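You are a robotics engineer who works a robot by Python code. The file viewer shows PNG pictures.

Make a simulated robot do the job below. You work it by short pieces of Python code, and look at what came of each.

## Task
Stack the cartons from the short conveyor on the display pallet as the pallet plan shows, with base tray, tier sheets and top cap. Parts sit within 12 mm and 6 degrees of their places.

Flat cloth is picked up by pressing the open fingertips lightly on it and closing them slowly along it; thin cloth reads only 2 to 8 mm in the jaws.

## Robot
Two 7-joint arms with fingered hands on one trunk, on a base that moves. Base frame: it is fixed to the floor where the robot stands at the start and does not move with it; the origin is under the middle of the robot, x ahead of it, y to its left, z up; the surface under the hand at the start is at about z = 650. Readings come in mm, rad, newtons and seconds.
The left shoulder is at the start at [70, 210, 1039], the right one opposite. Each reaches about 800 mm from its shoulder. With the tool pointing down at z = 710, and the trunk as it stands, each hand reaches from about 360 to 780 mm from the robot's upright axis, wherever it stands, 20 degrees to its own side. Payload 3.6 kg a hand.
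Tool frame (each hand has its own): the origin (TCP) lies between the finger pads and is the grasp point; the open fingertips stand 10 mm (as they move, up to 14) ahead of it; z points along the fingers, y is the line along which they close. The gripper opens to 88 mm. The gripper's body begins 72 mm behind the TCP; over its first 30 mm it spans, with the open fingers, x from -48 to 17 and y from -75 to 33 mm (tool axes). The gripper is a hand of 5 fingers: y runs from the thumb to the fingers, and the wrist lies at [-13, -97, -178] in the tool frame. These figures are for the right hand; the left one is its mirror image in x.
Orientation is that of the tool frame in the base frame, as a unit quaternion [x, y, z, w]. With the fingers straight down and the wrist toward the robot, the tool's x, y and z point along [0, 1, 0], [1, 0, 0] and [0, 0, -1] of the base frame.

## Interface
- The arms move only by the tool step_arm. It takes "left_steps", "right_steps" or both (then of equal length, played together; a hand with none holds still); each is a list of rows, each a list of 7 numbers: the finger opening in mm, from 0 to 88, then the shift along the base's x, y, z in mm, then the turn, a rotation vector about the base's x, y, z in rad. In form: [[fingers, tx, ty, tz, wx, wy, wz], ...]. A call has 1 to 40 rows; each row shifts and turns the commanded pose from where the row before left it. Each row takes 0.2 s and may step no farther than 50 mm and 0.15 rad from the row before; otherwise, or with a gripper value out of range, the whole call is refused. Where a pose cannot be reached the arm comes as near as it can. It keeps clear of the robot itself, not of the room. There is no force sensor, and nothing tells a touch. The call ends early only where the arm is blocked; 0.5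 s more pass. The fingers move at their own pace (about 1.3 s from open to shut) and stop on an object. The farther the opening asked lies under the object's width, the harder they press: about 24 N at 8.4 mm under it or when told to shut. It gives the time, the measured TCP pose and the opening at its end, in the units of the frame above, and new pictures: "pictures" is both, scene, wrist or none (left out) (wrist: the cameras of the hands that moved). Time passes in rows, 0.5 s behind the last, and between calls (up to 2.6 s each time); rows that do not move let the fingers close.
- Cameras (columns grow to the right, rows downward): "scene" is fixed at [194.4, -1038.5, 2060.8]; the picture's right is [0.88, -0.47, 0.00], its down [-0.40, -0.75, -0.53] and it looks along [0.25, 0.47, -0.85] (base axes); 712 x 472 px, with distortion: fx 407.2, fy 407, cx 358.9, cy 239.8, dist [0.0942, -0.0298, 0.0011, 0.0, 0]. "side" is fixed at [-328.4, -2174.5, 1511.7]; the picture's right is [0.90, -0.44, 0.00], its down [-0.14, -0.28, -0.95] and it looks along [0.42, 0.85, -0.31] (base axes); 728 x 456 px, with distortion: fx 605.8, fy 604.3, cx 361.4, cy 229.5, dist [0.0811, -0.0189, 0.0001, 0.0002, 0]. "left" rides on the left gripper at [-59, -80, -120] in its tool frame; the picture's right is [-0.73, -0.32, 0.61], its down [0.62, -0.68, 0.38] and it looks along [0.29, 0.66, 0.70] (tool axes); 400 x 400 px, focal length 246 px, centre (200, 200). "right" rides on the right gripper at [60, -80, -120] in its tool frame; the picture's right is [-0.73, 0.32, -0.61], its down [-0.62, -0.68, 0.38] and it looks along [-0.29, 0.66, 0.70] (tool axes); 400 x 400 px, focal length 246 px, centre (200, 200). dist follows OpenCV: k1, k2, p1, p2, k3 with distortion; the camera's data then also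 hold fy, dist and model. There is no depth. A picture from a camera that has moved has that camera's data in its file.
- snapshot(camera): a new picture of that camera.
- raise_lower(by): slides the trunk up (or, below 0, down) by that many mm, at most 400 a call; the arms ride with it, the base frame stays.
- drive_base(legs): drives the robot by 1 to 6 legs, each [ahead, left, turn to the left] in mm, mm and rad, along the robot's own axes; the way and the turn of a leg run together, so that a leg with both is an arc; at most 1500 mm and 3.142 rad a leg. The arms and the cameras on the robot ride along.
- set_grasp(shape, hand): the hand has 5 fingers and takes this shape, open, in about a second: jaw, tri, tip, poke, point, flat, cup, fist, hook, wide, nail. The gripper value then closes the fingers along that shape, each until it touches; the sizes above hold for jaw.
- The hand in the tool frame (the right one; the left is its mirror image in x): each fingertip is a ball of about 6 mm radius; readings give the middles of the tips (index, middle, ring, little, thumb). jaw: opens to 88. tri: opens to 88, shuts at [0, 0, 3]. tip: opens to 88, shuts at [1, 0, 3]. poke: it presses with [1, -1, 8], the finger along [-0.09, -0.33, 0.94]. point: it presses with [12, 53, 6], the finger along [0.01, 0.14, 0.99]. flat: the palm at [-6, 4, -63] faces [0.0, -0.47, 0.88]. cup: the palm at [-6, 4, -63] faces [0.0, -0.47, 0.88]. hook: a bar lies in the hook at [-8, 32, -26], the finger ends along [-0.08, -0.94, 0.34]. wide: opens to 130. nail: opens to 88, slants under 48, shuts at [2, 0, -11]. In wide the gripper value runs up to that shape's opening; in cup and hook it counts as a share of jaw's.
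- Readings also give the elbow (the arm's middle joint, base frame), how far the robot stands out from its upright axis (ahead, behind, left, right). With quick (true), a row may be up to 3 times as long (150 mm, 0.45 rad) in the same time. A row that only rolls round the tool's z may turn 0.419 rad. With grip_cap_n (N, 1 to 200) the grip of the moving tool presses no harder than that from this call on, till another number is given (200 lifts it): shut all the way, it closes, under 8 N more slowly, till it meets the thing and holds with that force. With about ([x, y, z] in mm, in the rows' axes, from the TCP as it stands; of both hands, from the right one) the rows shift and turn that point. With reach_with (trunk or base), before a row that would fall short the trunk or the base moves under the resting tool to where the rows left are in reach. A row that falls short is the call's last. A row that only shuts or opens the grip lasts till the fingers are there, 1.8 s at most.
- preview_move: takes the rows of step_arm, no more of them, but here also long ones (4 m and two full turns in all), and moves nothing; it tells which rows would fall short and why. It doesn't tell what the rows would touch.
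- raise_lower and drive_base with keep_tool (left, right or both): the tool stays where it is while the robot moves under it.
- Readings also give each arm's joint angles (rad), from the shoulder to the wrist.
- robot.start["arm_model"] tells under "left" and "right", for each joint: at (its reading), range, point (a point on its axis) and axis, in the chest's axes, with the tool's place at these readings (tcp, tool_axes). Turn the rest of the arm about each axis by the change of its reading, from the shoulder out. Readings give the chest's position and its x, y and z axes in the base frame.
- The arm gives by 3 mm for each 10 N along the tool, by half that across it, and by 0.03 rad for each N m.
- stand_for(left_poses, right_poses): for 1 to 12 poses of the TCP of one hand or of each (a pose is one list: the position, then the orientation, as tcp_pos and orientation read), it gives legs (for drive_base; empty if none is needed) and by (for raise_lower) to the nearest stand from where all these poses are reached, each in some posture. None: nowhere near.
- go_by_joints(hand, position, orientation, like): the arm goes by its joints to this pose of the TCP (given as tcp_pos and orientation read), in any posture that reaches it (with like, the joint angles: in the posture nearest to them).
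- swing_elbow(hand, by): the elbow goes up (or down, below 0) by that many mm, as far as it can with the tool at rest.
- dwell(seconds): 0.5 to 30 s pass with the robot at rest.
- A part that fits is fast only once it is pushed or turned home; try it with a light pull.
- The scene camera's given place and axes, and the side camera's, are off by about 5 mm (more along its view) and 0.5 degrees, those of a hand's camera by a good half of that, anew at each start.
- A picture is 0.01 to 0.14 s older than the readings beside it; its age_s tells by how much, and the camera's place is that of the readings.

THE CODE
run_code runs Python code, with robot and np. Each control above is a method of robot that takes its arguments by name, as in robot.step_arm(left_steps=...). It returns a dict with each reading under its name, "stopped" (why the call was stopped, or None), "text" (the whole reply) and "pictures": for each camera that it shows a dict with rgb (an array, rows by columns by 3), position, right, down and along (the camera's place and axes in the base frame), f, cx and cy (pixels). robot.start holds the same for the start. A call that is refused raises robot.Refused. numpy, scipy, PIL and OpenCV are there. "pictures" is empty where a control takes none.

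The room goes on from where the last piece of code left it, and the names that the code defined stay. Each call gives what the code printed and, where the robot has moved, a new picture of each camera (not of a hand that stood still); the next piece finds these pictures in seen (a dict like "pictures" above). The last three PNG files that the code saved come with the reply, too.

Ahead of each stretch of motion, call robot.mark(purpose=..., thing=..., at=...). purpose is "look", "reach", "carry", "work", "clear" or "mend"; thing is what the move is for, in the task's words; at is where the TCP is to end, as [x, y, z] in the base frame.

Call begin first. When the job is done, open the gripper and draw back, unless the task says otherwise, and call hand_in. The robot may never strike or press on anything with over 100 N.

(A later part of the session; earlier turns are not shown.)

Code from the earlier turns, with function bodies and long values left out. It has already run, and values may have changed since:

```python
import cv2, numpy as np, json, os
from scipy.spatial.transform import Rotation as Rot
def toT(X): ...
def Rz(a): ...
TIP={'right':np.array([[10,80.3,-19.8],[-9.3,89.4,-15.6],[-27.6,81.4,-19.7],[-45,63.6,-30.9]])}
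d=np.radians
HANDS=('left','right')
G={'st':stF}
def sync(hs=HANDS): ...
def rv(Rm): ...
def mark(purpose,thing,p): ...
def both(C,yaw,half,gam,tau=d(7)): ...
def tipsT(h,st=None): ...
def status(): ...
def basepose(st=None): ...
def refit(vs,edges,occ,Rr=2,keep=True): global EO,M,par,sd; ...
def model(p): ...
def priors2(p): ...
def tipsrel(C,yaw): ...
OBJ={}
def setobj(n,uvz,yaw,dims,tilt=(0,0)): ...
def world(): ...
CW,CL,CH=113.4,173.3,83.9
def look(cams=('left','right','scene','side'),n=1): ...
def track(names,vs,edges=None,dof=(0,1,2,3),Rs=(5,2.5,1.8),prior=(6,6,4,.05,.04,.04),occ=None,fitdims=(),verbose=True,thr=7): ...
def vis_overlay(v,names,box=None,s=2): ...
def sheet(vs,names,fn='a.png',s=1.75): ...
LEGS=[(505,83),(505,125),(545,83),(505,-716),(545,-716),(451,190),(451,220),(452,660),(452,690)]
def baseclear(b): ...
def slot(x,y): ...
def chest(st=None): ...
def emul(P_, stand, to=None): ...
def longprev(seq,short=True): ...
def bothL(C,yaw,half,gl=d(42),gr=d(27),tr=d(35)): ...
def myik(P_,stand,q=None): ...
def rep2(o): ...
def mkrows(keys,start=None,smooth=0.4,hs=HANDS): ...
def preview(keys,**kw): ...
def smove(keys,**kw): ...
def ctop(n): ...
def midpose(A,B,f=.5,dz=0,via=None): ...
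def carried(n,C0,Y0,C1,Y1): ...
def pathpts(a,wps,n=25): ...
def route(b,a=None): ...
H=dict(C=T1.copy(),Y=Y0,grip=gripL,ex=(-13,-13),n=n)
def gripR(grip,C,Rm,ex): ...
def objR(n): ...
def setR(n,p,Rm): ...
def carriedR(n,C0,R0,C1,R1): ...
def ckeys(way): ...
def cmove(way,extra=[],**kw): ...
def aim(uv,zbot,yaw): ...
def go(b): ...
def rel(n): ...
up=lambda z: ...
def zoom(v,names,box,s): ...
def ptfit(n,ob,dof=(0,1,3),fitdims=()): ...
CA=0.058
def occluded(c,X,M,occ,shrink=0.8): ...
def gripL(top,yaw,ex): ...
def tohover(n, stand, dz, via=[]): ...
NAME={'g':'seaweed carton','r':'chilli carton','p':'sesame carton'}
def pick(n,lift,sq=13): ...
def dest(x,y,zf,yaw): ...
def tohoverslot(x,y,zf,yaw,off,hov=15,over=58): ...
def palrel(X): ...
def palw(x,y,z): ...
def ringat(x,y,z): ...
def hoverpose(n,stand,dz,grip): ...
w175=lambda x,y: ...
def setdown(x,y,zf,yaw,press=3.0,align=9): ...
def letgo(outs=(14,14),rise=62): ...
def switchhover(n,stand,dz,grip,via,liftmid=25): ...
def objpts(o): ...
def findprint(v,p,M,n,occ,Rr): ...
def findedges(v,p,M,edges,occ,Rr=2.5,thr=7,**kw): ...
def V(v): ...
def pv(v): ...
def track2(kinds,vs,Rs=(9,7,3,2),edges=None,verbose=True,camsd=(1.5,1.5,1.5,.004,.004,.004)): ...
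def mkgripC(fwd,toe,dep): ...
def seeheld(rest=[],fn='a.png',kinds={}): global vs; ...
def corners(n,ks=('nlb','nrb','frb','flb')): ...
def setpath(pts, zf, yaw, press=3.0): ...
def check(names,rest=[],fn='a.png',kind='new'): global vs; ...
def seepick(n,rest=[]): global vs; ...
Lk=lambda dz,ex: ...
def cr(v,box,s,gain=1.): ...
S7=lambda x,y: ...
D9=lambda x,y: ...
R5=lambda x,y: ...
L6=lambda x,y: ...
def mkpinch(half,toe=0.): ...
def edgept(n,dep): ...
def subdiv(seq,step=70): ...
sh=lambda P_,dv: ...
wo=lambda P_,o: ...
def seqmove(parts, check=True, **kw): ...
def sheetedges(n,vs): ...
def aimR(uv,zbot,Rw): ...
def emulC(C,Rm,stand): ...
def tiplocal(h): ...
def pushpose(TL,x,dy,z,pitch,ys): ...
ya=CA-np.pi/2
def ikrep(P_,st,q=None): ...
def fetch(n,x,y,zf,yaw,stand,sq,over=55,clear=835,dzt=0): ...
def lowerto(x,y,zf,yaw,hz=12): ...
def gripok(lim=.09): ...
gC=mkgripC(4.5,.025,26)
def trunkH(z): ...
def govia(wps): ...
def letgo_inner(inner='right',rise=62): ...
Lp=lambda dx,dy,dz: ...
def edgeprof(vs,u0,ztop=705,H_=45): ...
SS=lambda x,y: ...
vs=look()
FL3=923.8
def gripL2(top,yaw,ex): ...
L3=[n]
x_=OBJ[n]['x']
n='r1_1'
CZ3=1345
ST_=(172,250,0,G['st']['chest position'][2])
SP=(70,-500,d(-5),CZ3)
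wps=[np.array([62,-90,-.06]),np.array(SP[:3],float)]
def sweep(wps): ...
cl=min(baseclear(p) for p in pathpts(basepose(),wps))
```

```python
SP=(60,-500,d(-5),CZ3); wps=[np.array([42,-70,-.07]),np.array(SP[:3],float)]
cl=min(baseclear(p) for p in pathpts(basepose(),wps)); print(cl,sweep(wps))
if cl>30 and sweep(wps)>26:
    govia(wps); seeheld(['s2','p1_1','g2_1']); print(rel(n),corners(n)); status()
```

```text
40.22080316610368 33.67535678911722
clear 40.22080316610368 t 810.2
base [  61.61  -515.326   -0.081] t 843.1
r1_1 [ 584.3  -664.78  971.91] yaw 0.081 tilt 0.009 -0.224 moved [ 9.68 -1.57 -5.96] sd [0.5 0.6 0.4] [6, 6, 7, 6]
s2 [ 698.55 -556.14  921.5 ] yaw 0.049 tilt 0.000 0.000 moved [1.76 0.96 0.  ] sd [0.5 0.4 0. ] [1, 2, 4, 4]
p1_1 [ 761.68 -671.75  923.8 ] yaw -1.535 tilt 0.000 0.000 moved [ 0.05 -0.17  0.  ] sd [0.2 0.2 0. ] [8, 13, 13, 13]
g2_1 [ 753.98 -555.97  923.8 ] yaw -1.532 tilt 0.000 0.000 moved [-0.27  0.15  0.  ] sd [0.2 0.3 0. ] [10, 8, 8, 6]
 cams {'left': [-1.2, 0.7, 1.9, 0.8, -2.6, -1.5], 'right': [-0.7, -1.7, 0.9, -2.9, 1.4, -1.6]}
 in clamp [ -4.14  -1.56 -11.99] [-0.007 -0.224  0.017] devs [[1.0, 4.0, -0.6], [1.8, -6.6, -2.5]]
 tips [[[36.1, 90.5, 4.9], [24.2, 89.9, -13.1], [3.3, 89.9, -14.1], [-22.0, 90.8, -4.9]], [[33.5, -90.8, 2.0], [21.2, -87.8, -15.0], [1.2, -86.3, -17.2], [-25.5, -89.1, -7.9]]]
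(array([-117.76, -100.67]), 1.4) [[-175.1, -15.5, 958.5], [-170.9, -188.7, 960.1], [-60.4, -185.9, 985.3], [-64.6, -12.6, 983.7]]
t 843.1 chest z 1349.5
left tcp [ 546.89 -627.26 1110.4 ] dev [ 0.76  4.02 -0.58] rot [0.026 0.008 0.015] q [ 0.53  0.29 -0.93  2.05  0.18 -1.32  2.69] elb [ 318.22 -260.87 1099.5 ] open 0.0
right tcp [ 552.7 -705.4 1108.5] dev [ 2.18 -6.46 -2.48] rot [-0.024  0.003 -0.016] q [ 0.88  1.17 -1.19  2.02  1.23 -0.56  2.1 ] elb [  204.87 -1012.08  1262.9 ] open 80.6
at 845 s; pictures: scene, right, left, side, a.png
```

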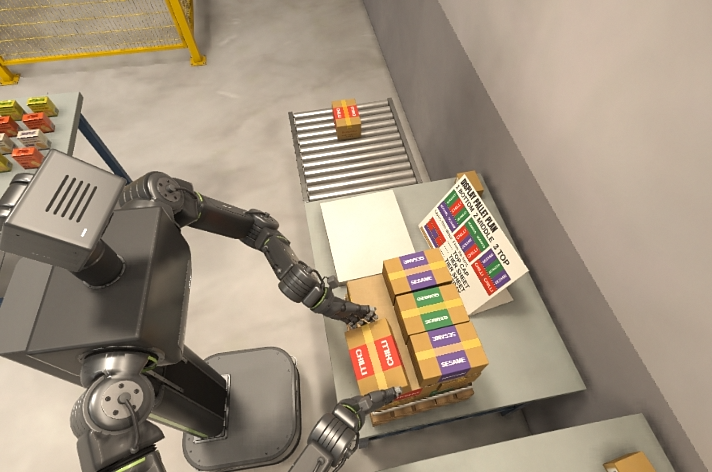

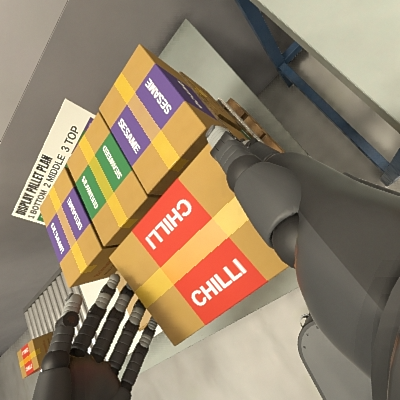

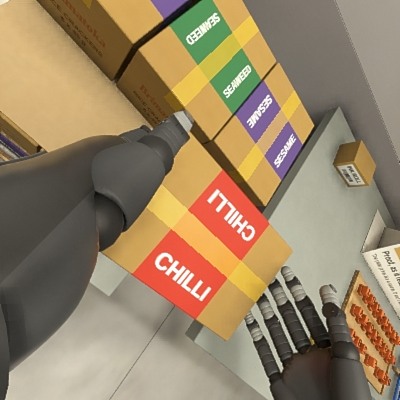

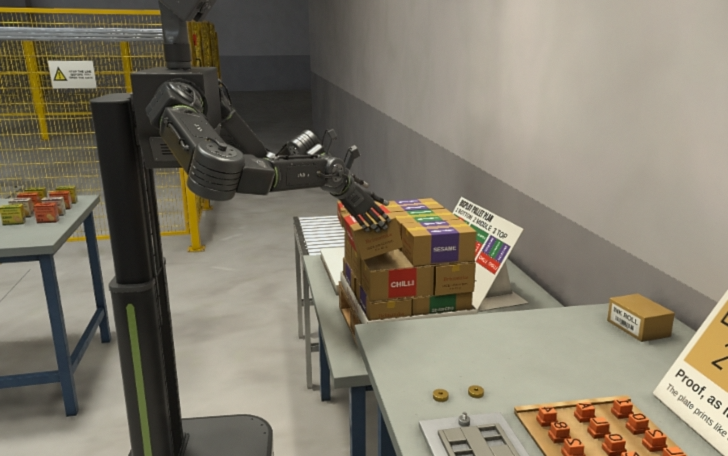

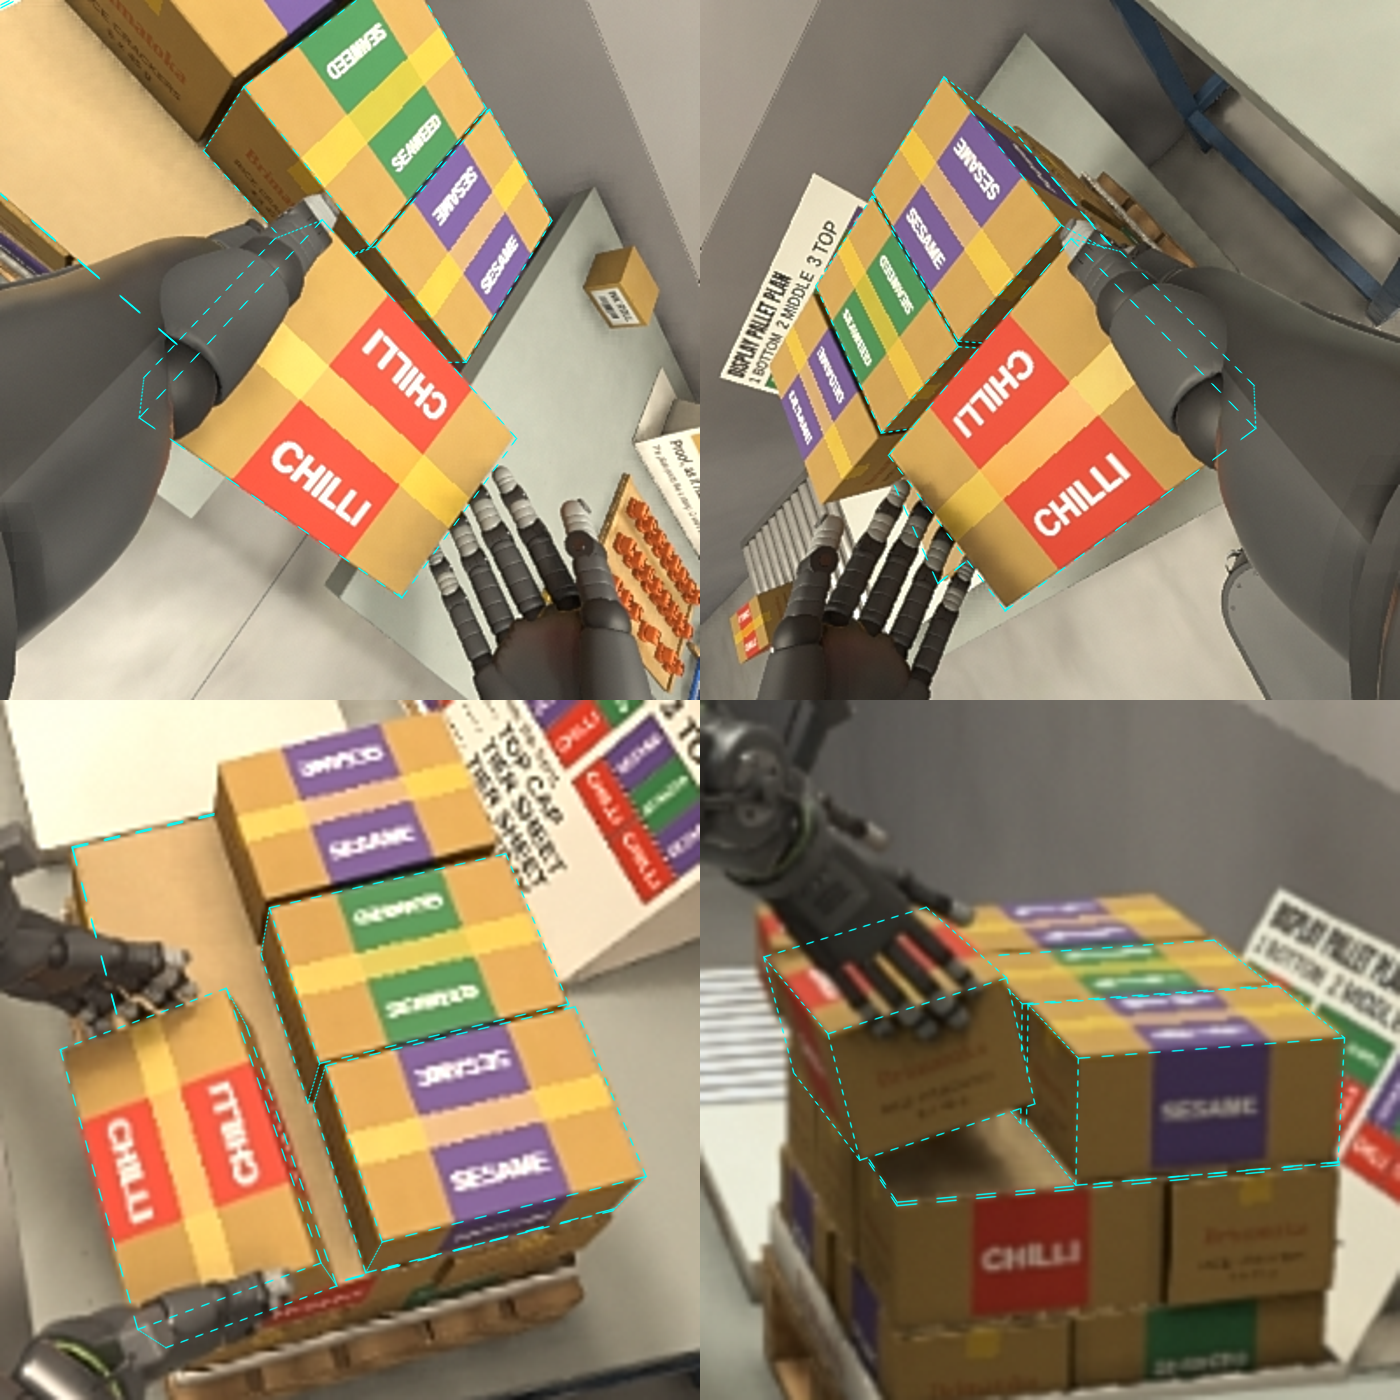

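```python
import inspect
status(); print(H, rel(n), OBJ[n]['x'])
seeheld(['p1_1','g2_1'])
print(rel(n))
```

```text
t 843.1 chest z 1349.5
left tcp [ 546.89 -627.26 1110.4 ] dev [ 0.76  4.02 -0.58] rot [0.026 0.008 0.015] q [ 0.53  0.29 -0.93  2.05  0.18 -1.32  2.69] elb [ 318.22 -260.87 1099.5 ] open 0.0
right tcp [ 552.7 -705.4 1108.5] dev [ 2.18 -6.46 -2.48] rot [-0.024  0.003 -0.016] q [ 0.88  1.17 -1.19  2.02  1.23 -0.56  2.1 ] elb [  204.87 -1012.08  1262.9 ] open 80.6
{'C': array([ 569.68, -663.73, 1065.7 ]), 'Y': np.float64(-1.5057260094226876), 'grip': <function mkgripC.<locals>.grip at 0x7fc53c0642c0>, 'ex': array([-12., -12.]), 'n': 'r1_1', 'R': array([[ 1.  , -0.06,  0.  ],
       [ 0.06,  1.  ,  0.  ],
       [ 0.  ,  0.  ,  1.  ]]), 'dest': array([ 593.39, -697.55, 1052.98]), 'dl': np.float64(3.069428944482388), 'last': 'p2_1'} (array([-117.76, -100.67]), 1.4) [ 584.3  -664.78  971.91    0.08    0.01   -0.22]
r1_1 [ 584.29 -664.61  971.96] yaw 0.071 tilt 0.011 -0.227 moved [-0.01  0.16  0.05] sd [0.4 0.6 0.4] [6, 6, 7, 6]
p1_1 [ 761.72 -671.68  923.8 ] yaw -1.536 tilt 0.000 0.000 moved [0.04 0.06 0.  ] sd [0.2 0.2 0. ] [8, 13, 13, 13]
g2_1 [ 754.09 -555.79  923.8 ] yaw -1.534 tilt 0.000 0.000 moved [0.1  0.17 0.  ] sd [0.2 0.3 0. ] [10, 8, 8, 5]
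 cams {'left': [-1.4, -0.1, 1.4, -1.1, -2.5, -0.7], 'right': [-1.5, -1.2, 0.7, -2.6, 2.6, 0.5]}
 in clamp [ -4.38  -1.54 -12.  ] [-0.004 -0.227  0.006] devs [[1.0, 4.0, -0.6], [1.8, -6.6, -2.5]]
 tips [[[35.4, 90.9, 4.6], [23.4, 90.1, -13.4], [2.5, 89.9, -14.3], [-22.7, 90.5, -5.0]], [[34.7, -90.5, 2.0], [22.3, -87.6, -14.9], [2.3, -86.4, -17.1], [-24.4, -89.4, -7.8]]]
(array([-117.76, -100.51]), 0.8)
at 848 s; pictures: a.png
```

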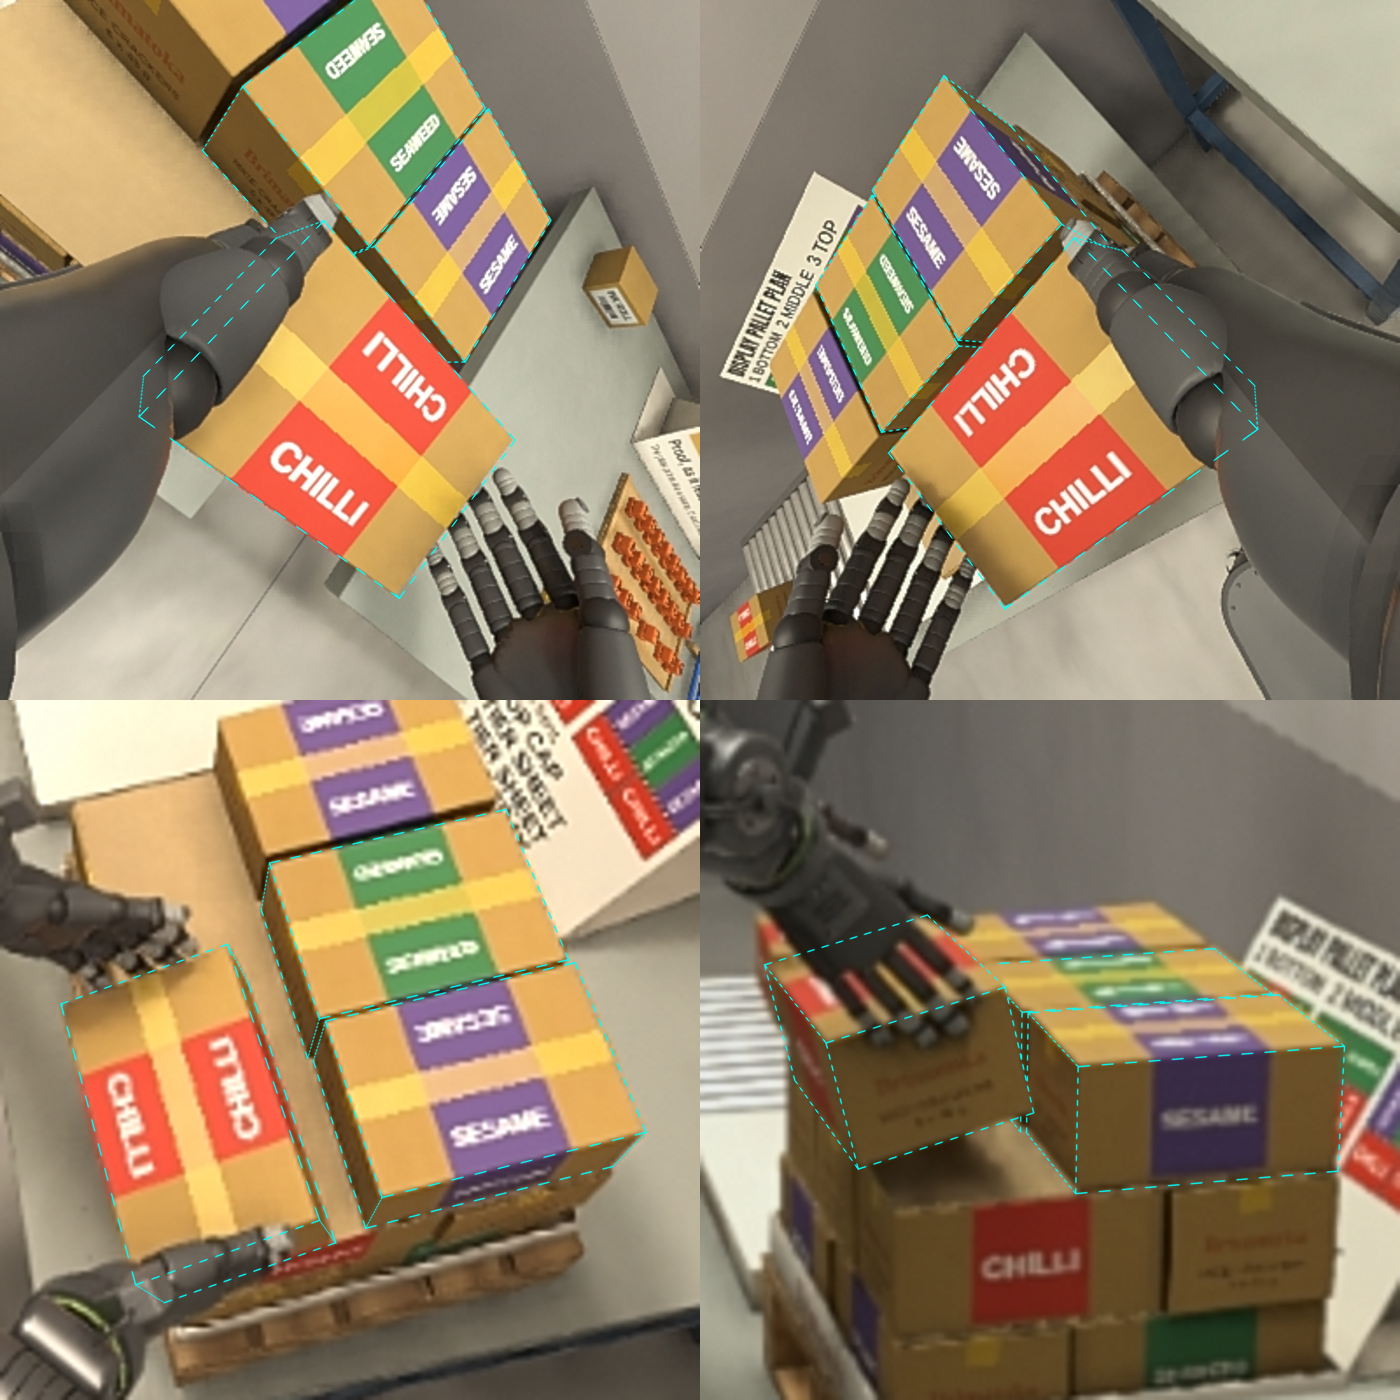

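```python
for frac in (1,.7,.5):
    Rw=Rz(CA)@Rot.from_rotvec([0,-.227*(1-frac),0]).as_matrix()
    Cq,Rq=aimR(slot(-99,-90),FL3+10+57*np.sin(.227*(1-frac)),Rw)
    C2,R2=aimR(slot(-89,-89),FL3-3+57*np.sin(.227*(1-frac)),Rw)
    keys,_,_,_=ckeys([(Cq,Rq,60),(C2,R2,30)]); print(frac,Cq,rv(Rq)); preview(keys)
```

```text
1 [ 608.76 -650.53 1028.41] [-0.    0.23  0.05]
rows 10 every row is in reach
0.7 [ 602.32 -650.9  1032.55] [-0.    0.16  0.05]
rows 10 every row is in reach
0.5 [ 598.02 -651.15 1035.05] [0.   0.11 0.05]
rows 9 every row is in reach
at 851 s; pictures: scene, side
```

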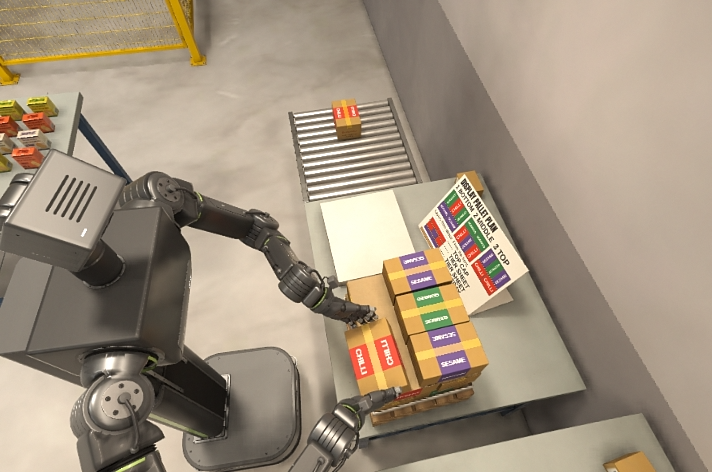

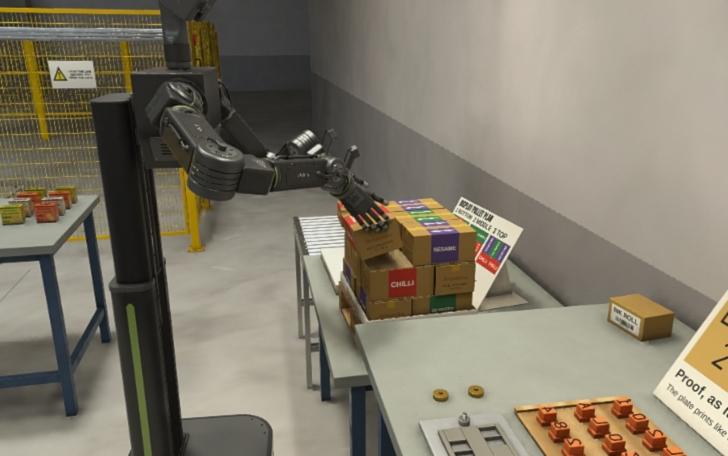

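```python
x=OBJ[n]['x']; th=[((tipsT(h)[4]-x[:3]-objR(n)@[0,0,CH])@objR(n)).round(1) for h in HANDS]; print(th)
assert min(t[2] for t in th)>20
mark('carry',NAME['r'],gripR(H['grip'],*aim(slot(-88.7,-88.7),FL3,CA),-12)['right'][0])
Cq,Rq=aim(slot(-98,-90),FL3+10,CA); cmove([(Cq,Rq,60)]); status(); seeheld(['p1_1','g2_1']); print(rel(n))
```

```text
[array([38.4, 96.6, 49.3]), array([ 37.1, -96.8,  46.6])]
rows 8 every row is in reach
t 853.5 chest z 1347.6
left tcp [ 598.77 -611.53 1077.3 ] dev [ 1.38  5.81 -0.17] rot [0.027 0.004 0.007] q [ 0.61  0.28 -0.83  1.8   0.5  -1.28  2.57] elb [ 336.1  -263.74 1113.7 ] open 0.0
right tcp [ 602.16 -692.12 1073.7 ] dev [ 1.28 -7.09 -3.54] rot [-0.025 -0.001 -0.006] q [ 0.97  0.94 -1.22  1.72  1.43 -0.77  2.  ] elb [ 264.66 -977.21 1244.3 ] open 80.6
r1_1 [ 608.08 -650.65  931.06] yaw 0.048 tilt 0.009 -0.073 moved [ 5.2   1.68 -2.74] sd [0.4 0.6 0.4] [6, 7, 7, 8]
p1_1 [ 761.66 -671.79  923.8 ] yaw -1.536 tilt 0.000 0.000 moved [-0.06 -0.11  0.  ] sd [0.2 0.2 0. ] [8, 13, 12, 11]
g2_1 [ 754.21 -555.66  923.8 ] yaw -1.534 tilt 0.000 0.000 moved [0.13 0.13 0.  ] sd [0.2 0.3 0. ] [9, 7, 8, 4]
 cams {'left': [-2.3, 0.1, 1.2, 1.0, -2.5, 0.5], 'right': [0.2, -0.1, 1.0, -2.1, -1.4, 0.0]}
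 in clamp [ -4.57  -0.59 -15.1 ] [ 0.002 -0.301 -0.003] devs [[1.7, 5.7, 0.2], [1.7, -7.2, -3.2]]
 tips [[[37.0, 91.9, 5.0], [23.2, 89.5, -11.8], [4.2, 89.5, -11.3], [-21.6, 91.0, -0.5]], [[36.4, -92.0, 2.2], [23.6, -90.8, -15.5], [3.4, -90.2, -14.3], [-22.7, -91.2, -3.5]]]
(array([-93.23, -87.91]), -0.4)
at 855 s; pictures: scene, right, left, side, a.png
```

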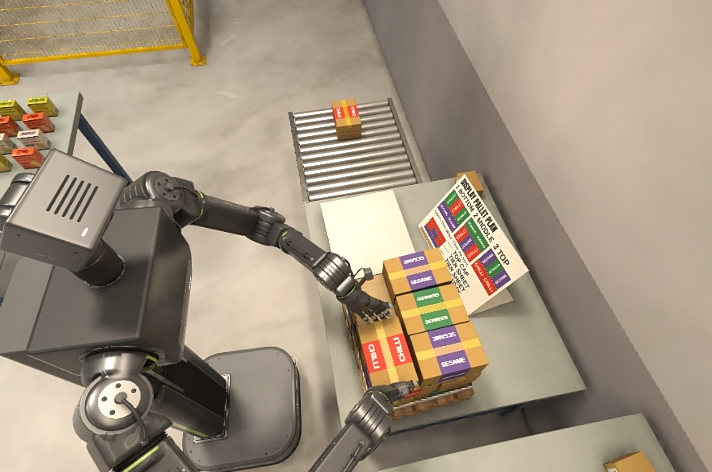

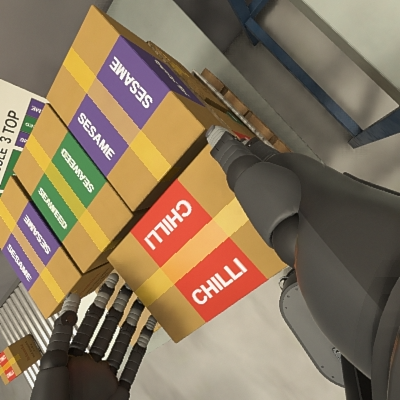

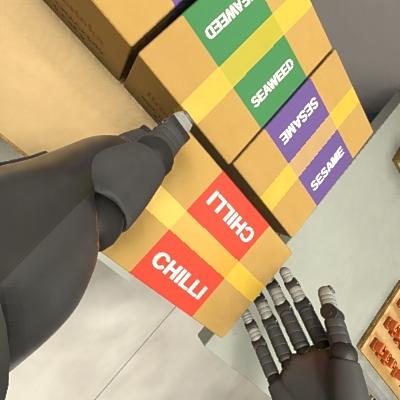

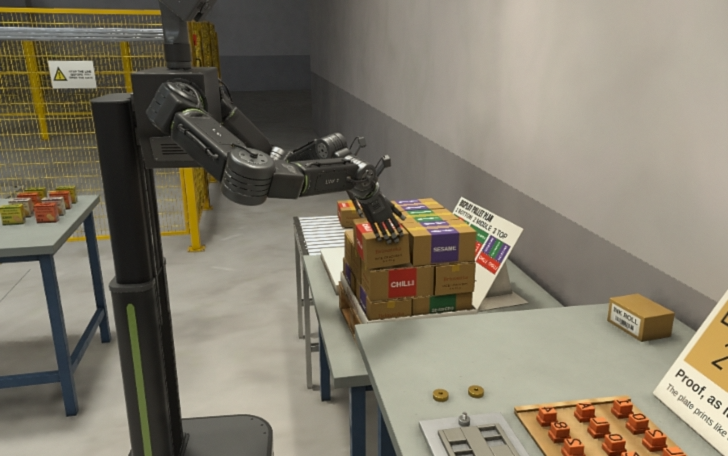

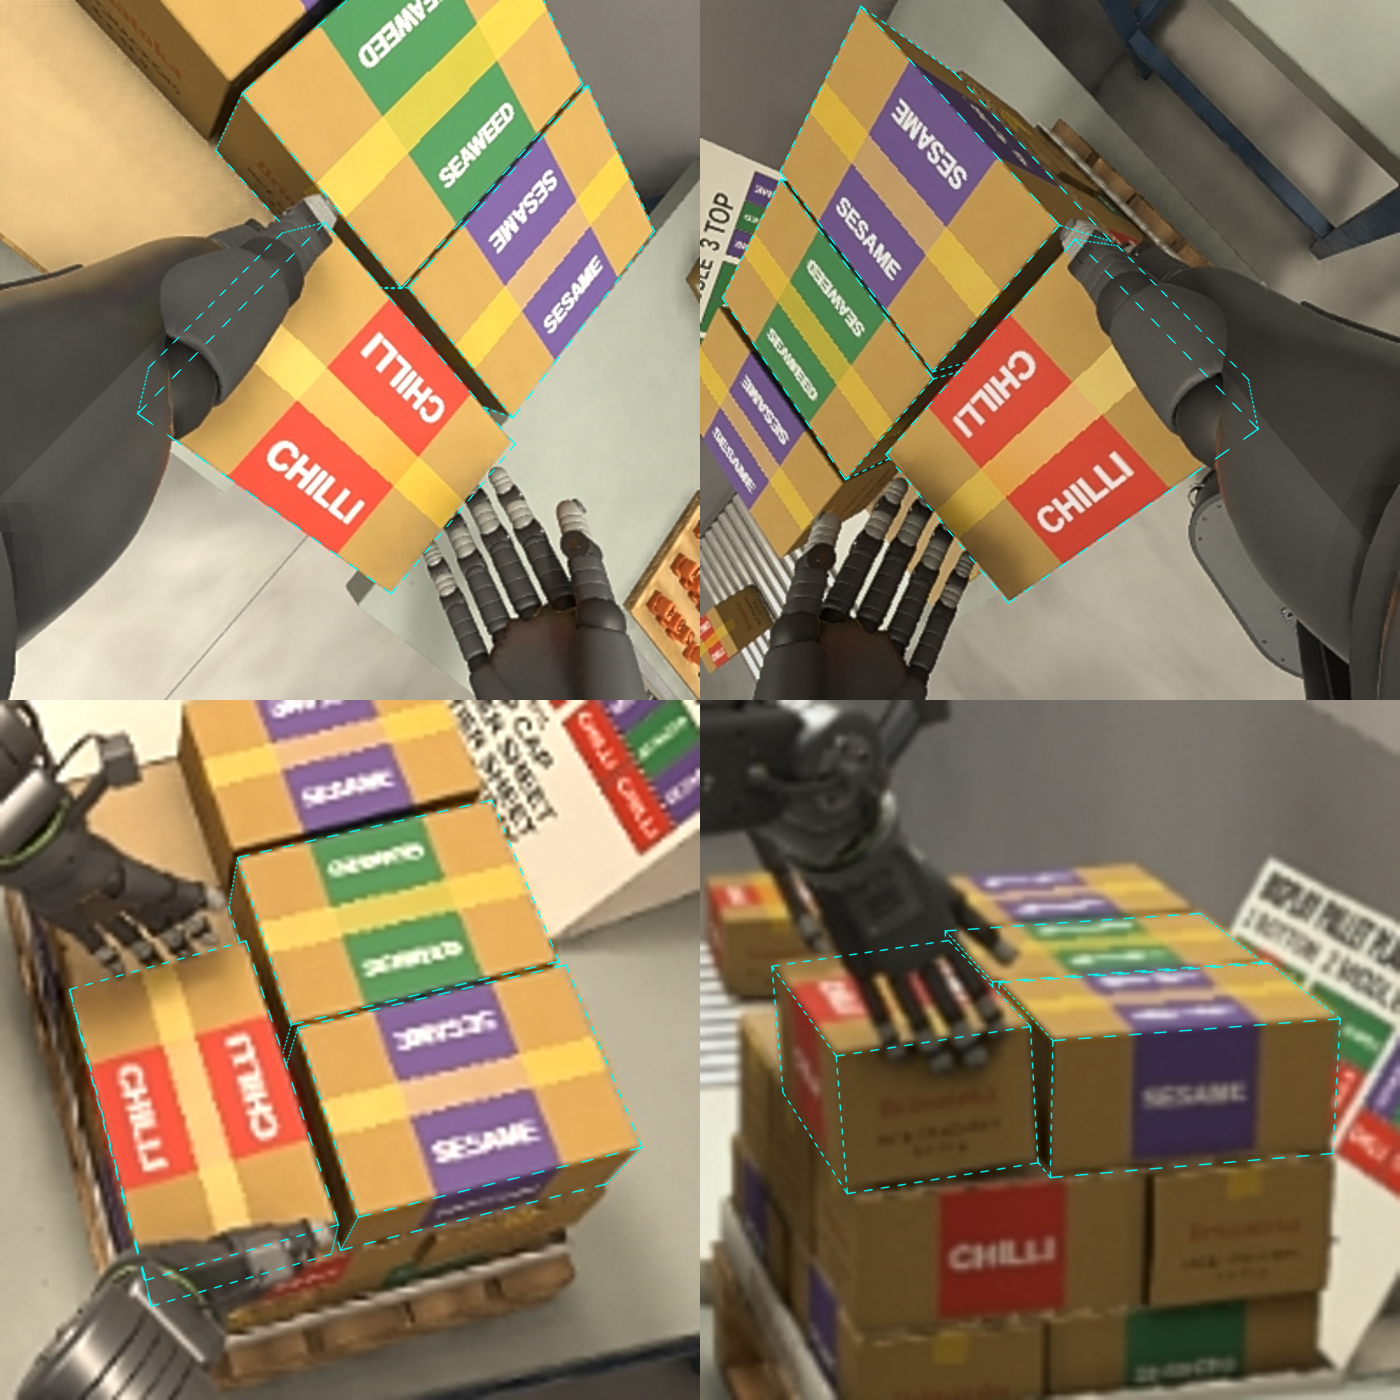

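```python
o=OBJ[n]['x']; dl=(H['R'].T@(o[:3]+objR(n)@[0,0,CH-25]-H['C']))[1]
Rw=Rz(CA)@Rot.from_rotvec([0,-.025,0]).as_matrix()
Ca,Ra=aimR(slot(-90,-89.5),FL3+4,Rw); Cb,Rb=aimR(slot(-88.7,-89.5),FL3-3,Rw); Cb=Cb+Rz(CA)@[1.5,0,0]
cmove([(Ca,Ra,30),(Cb,Rb,25)]); OBJ[n]['x'][[2,4,5]]=FL3,0,0; H['n']=None; H['dl']=dl*.7; H['last']=n
letgo(); check(['r1_1'],['p1_1','g2_1']); status()
```

```text
rows 6 every row is in reach
rows 12 every row is in reach
r1_1 [ 613.16 -651.27  923.8 ] yaw 0.069 tilt 0.000 0.000 moved [-0.48 -0.07  0.  ] sd [0.2 0.3 0. ] [7, 7, 9, 14]
p1_1 [ 762.01 -671.57  923.8 ] yaw -1.536 tilt 0.000 0.000 moved [0.35 0.22 0.  ] sd [0.2 0.2 0. ] [7, 12, 12, 10]
g2_1 [ 754.39 -555.72  923.8 ] yaw -1.534 tilt 0.000 0.000 moved [ 0.18 -0.05  0.  ] sd [0.2 0.3 0. ] [11, 9, 8, 4]
 cams {'left': [-1.4, -0.2, 2.5, 0.8, -0.5, 1.3], 'right': [-1.3, 0.4, 2.8, -1.6, -1.0, -1.1]}
r1_1 (array([-88.19, -88.81]), 0.7)
p1_1 (array([  59.3 , -117.42]), -1.2)
g2_1 (array([58.18, -1.33]), -1.1)
t 863.4 chest z 1346.9
left tcp [ 607.54 -584.86 1131.9 ] dev [-0.39  3.33  2.67] rot [-0.002  0.001  0.004] q [ 0.76  0.39 -0.82  1.86  0.71 -1.33  2.64] elb [ 364.3  -232.23 1149.  ] open 0.0
right tcp [ 616.06 -713.72 1128.  ] dev [ 0.49  0.03 -1.48] rot [-0.002 -0.002 -0.002] q [ 1.07  0.95 -1.15  1.66  1.6  -0.95  1.92] elb [ 274.4  -977.43 1262.2 ] open 80.6
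at 865 s; pictures: scene, right, left, side, a.png
```

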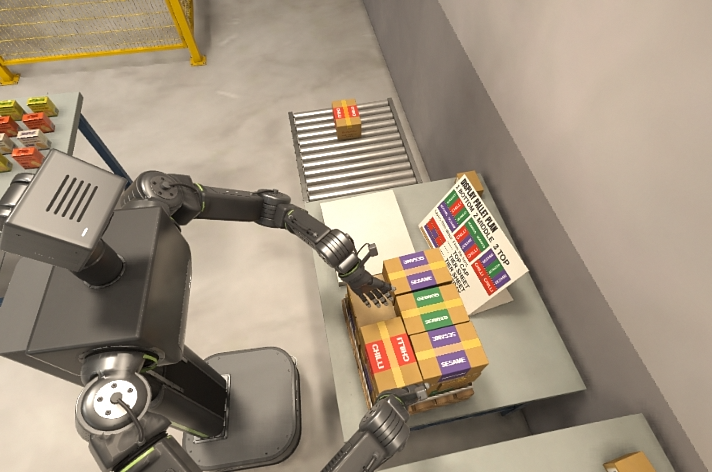

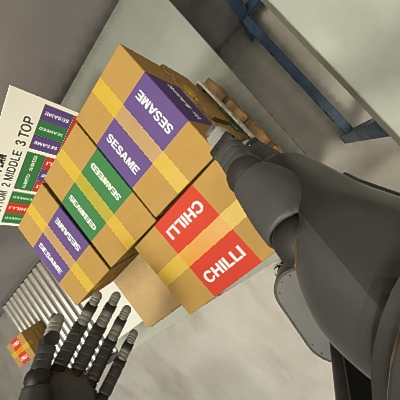

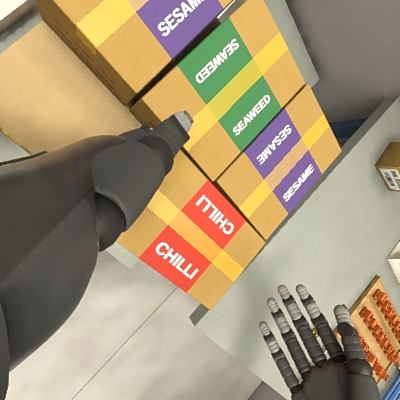

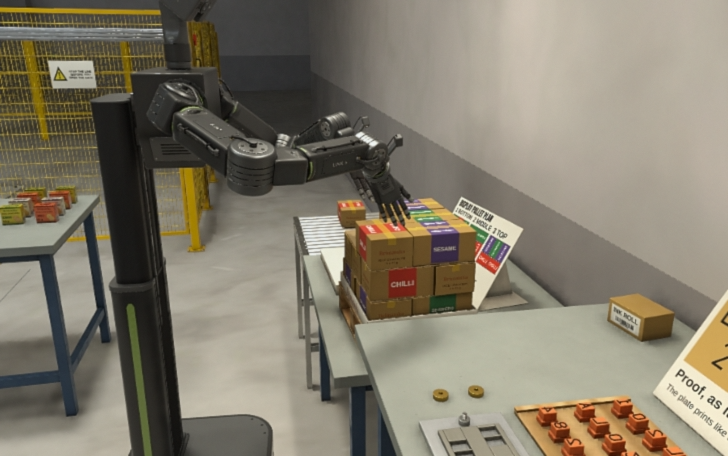

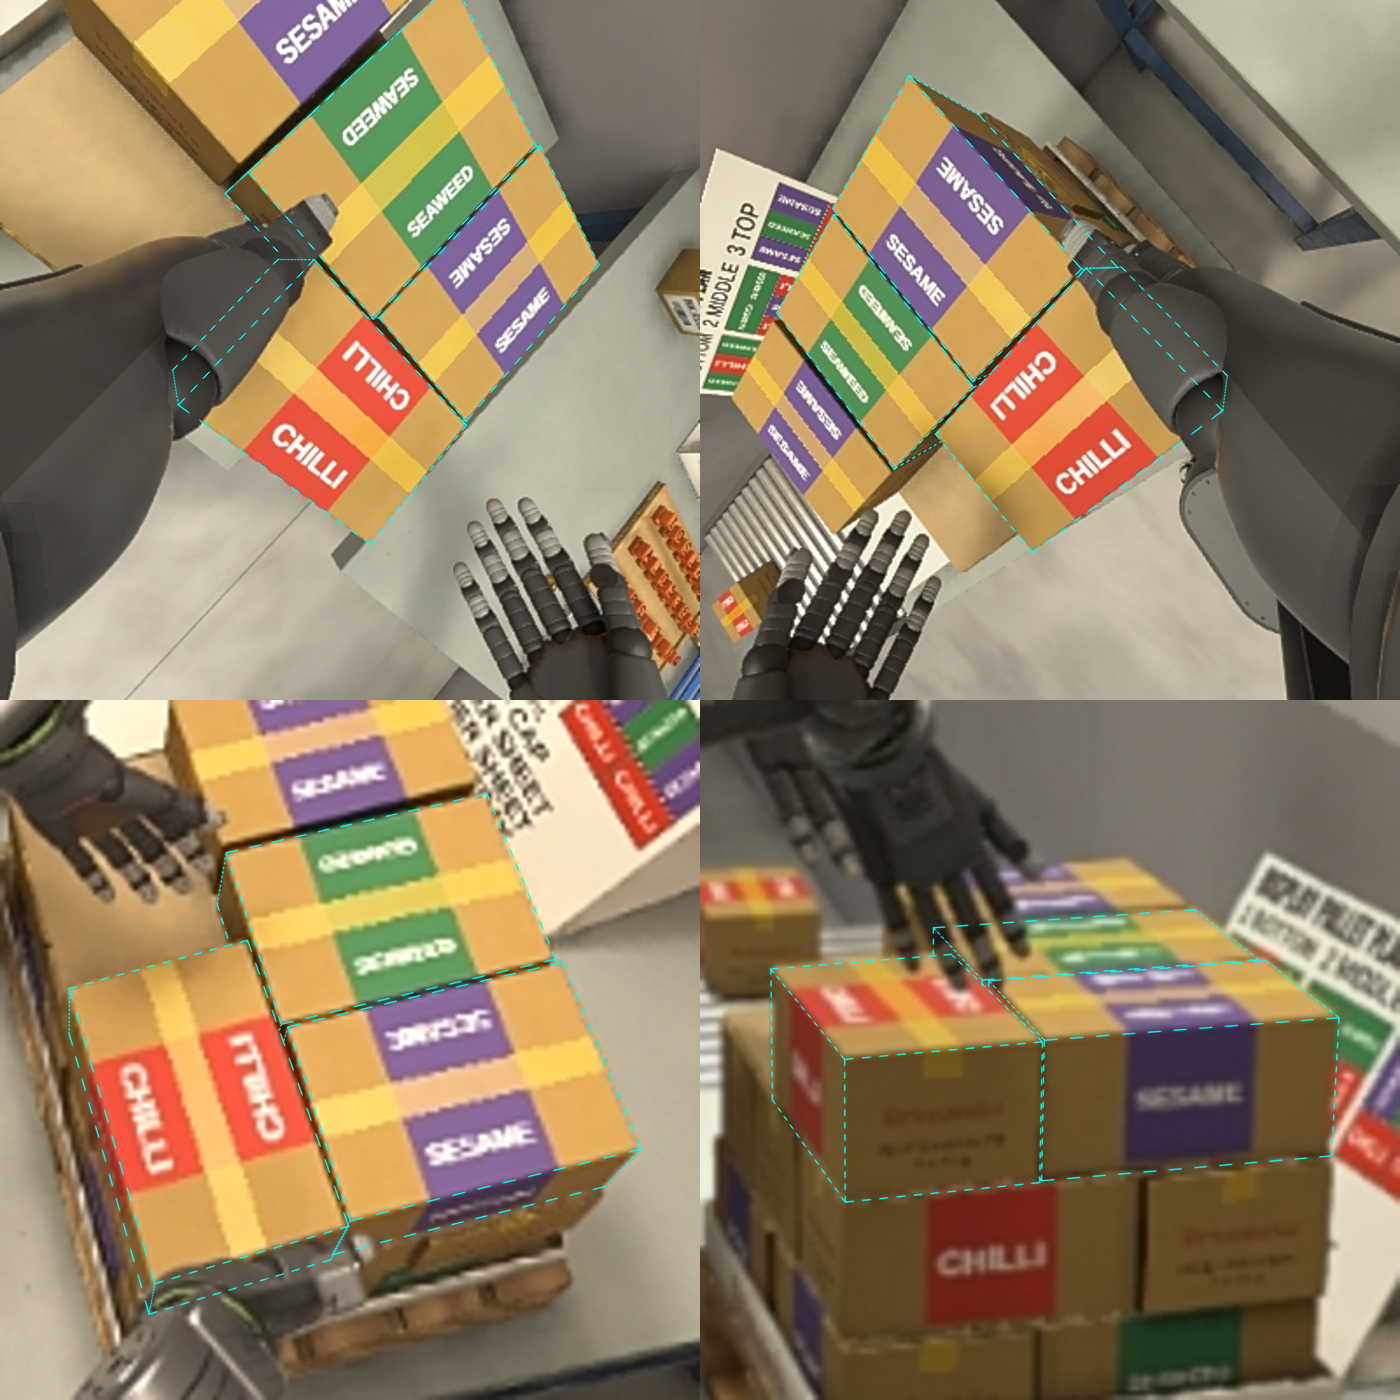

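```python
L3.append('r1_1')
print(TIP, LEGS)
def tiprep(g):
    o=g([0,0,0],0,0); p,Rm=o['right']; return (p+TIP['right']@Rm.T).round(1).tolist()
for nm,g in [('L',gripL),('L2',gripL2),('C',gC),('C2',mkgripC(2.5,.02,28)),('C0',mkgripC(0,0,26))]: print(nm,tiprep(g))
print(OBJ['r2_1'])
```

```text
{'right': array([[ 10. ,  80.3, -19.8],
       [ -9.3,  89.4, -15.6],
       [-27.6,  81.4, -19.7],
       [-45. ,  63.6, -30.9]]), 'left': array([[-10. ,  80.3, -19.8],
       [  9.3,  89.4, -15.6],
       [ 27.6,  81.4, -19.7],
       [ 45. ,  63.6, -30.9]])} [(505, 83), (505, 125), (545, 83), (505, -716), (545, -716), (451, 190), (451, 220), (452, 660), (452, 690)]
L [[-12.1, -93.2, -27.0], [9.7, -92.6, -26.8], [21.9, -102.1, -13.5], [27.9, -116.1, 9.1]]
L2 [[-10.6, -93.2, -28.0], [11.2, -92.6, -27.8], [23.4, -102.1, -14.5], [29.4, -116.1, 8.1]]
C [[28.5, -94.7, -0.2], [20.8, -93.0, -20.5], [1.2, -92.6, -26.0], [-25.8, -95.3, -22.3]]
C2 [[26.5, -94.8, -2.2], [18.8, -93.1, -22.5], [-0.8, -92.6, -28.0], [-27.8, -95.2, -24.3]]
C0 [[23.9, -95.4, -0.2], [16.3, -93.5, -20.5], [-3.3, -92.6, -26.0], [-30.3, -94.6, -22.3]]
{'x': array([717.46, 569.31, 650.49,  -0.02,   0.  ,   0.  ]), 'dims': array([113.4, 173.3,  83.9])}
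at 865 s; pictures: none, as the robot has not moved
```

```python
n='r2_1'; gC2=mkgripC(2.0,.013,28); PS=(172,507,0,1347)
sync(); H['grip']=gC2
tohover(n,PS,335)
print([tipsT(h)[:,2].min() for h in HANDS])
go(PS[:3]); status(); seepick(n); sheet(vs,[n],'a.png'); print(basepose())
```

```text
rows 6 every row is in reach
[np.float64(1037.9825817455446), np.float64(1039.3124000720563)]
route [[172.0, 507.0, 0.0]] t 868.2
base [193.697 537.494  -0.04 ] t 874.7
t 874.7 chest z 1347.5
left tcp [ 721.49  641.18 1108.6 ] dev [ 0.52 -0.57 -3.97] rot [ 0.005  0.    -0.002] q [ 0.47  0.91 -0.68  2.05  0.91 -0.84  2.25] elb [ 389.03  970.06 1179.2 ] open 0.0
right tcp [ 713.44  514.95 1111.  ] dev [-2.41  0.35 -1.57] rot [-0.003  0.004  0.005] q [ 0.87  0.7  -1.19  2.02  0.58 -0.9   2.75] elb [ 444.03  139.55 1194.7 ] open 80.6
r2_1 [719.91 570.16 650.23] yaw -0.030 tilt 0.000 0.000 moved [ 2.45  0.85 -0.26] sd [0.5 0.8 0.6] [6, 6, 10, 8]
 cams {'left': [-0.2, 0.2, 0.0, -0.8, -0.7, 0.1], 'right': [0.1, 0.0, 0.0, -0.1, 0.3, 0.1]}
[193.7  537.49  -0.04]
at 876 s; pictures: scene, right, left, side, a.png
```

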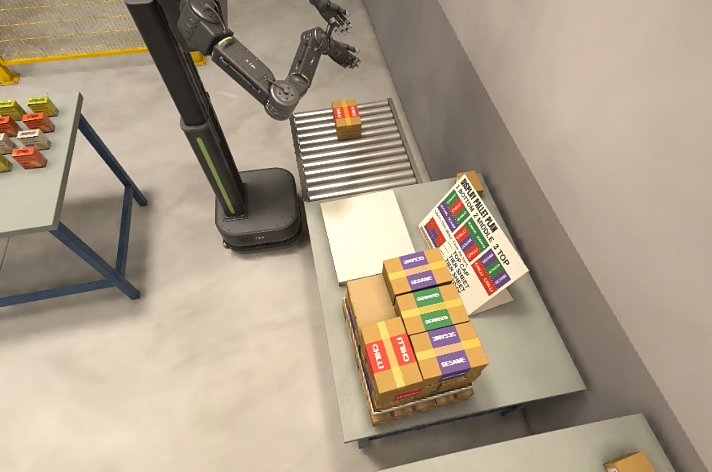

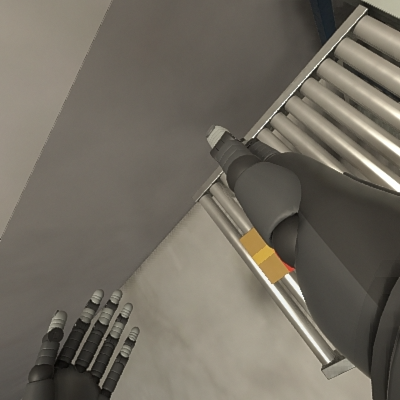

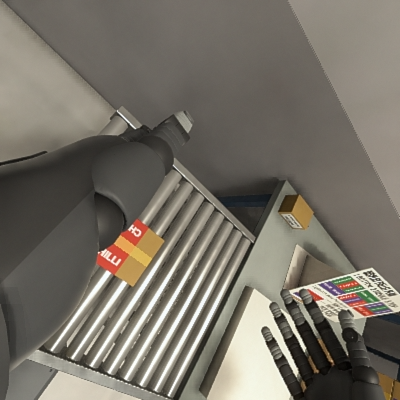

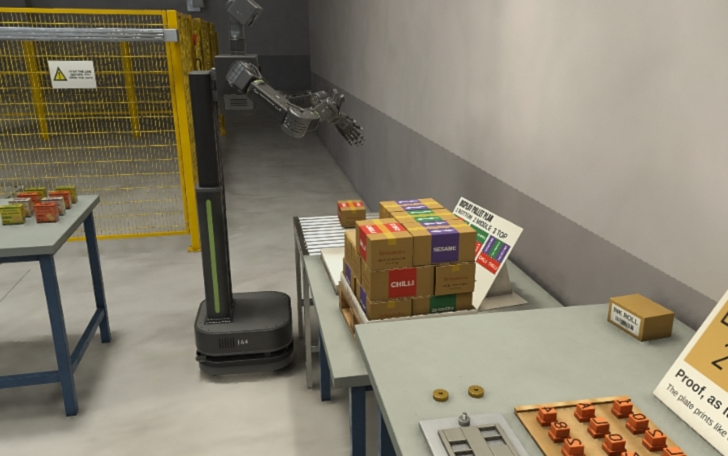

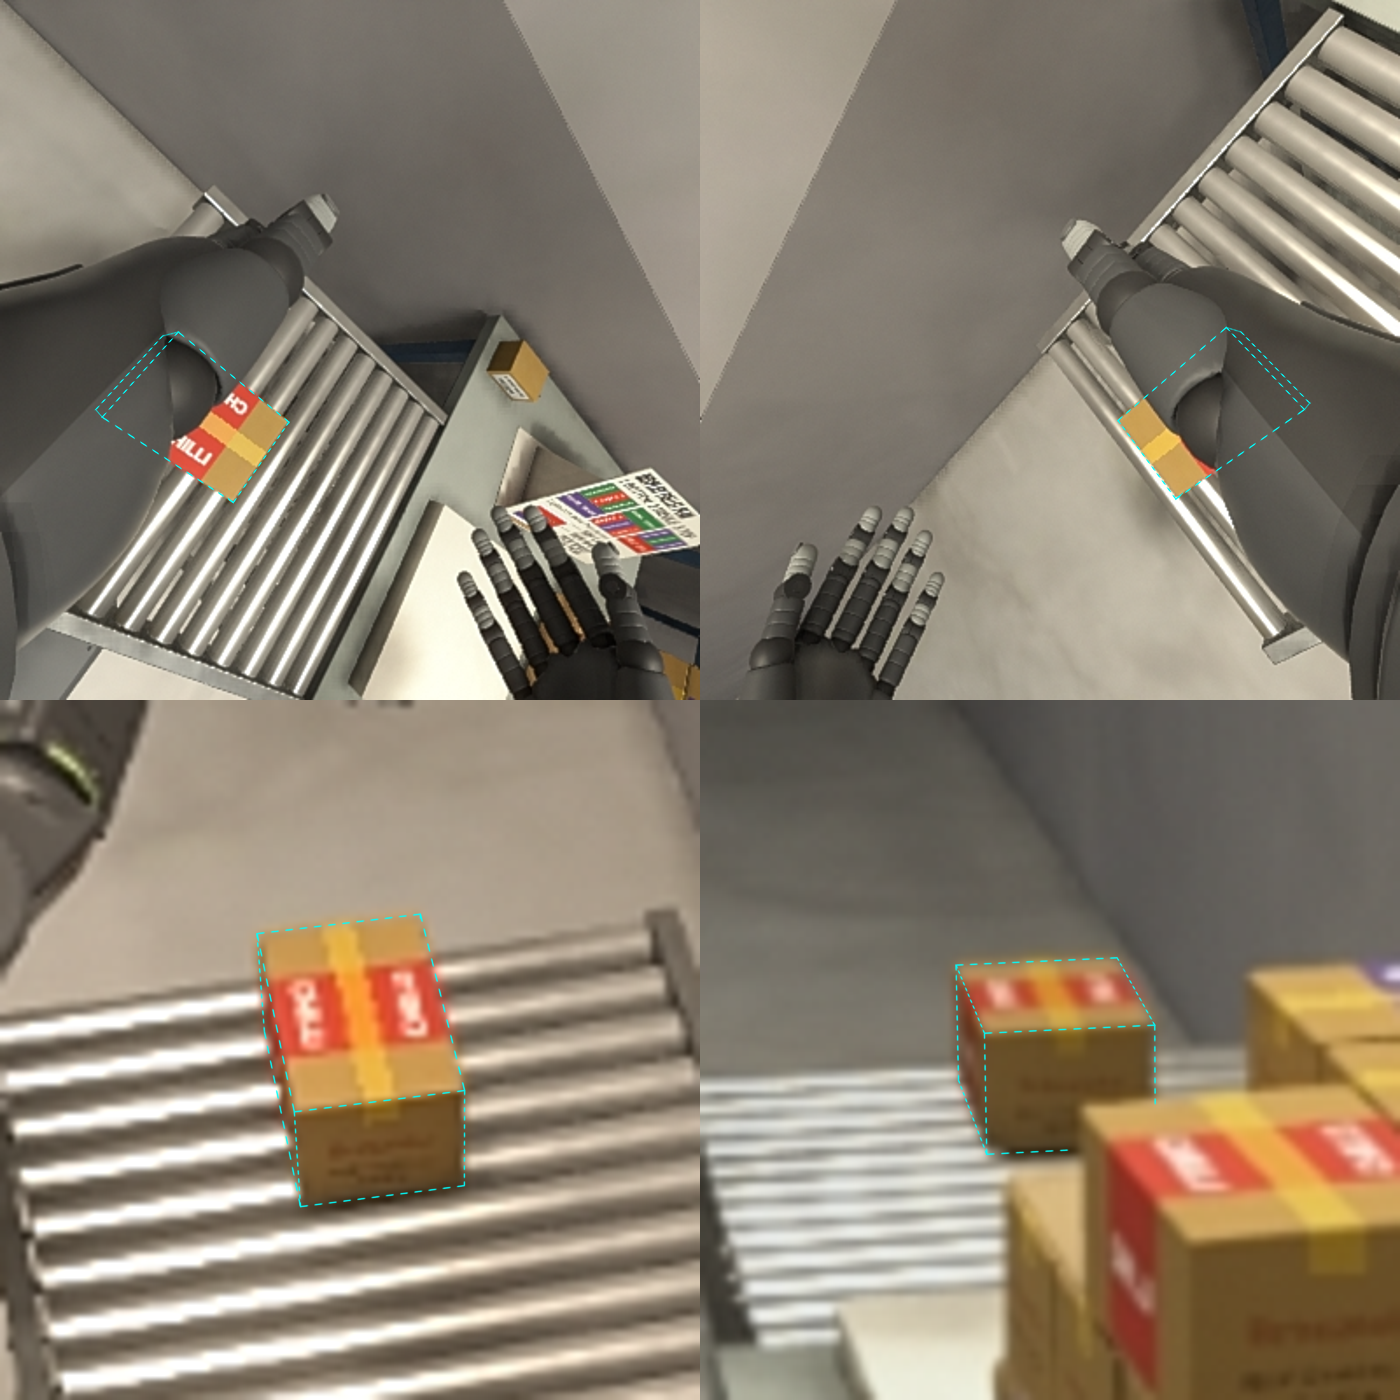

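```python
ST=(62,-340,-.087,1347); T0=ctop(n); Y0=OBJ[n]['x'][3]
hold=emul(gC2(np.r_[slot(-112,140),FL3+50+CH],CA,-12),ST); fin=emul(gC2(np.r_[slot(-88.5,110),FL3+CH-3],CA,-12),ST); home=emul(gC2(np.r_[slot(-88.5,88),FL3+CH-3],CA,0),ST); upp=emul(gC2(np.r_[slot(-88.5,110),FL3+CH+62],CA,12),ST)
longprev([gC2(T0+up(50),Y0,17),gC2(T0,Y0,-12),gC2(T0+up(150),Y0,-12),hold,fin,home,upp])
for w in ([(60,150,-.087),(45,-70,-.087),ST[:3]],[(45,-70,-.087),ST[:3]],[(100,300,-.06),(45,-90,-.087),ST[:3]],[(50,-120,-.087),ST[:3]],[ST[:3]]):
    print(min(baseclear(p) for p in pathpts(basepose(),w)), baseclear(basepose()))
```

```text
every row is in reach
13.181888871378789 13.181888871378789
13.181888871378789 13.181888871378789
13.181888871378789 13.181888871378789
13.181888871378789 13.181888871378789
13.181888871378789 13.181888871378789
at 879 s; pictures: scene, side
```

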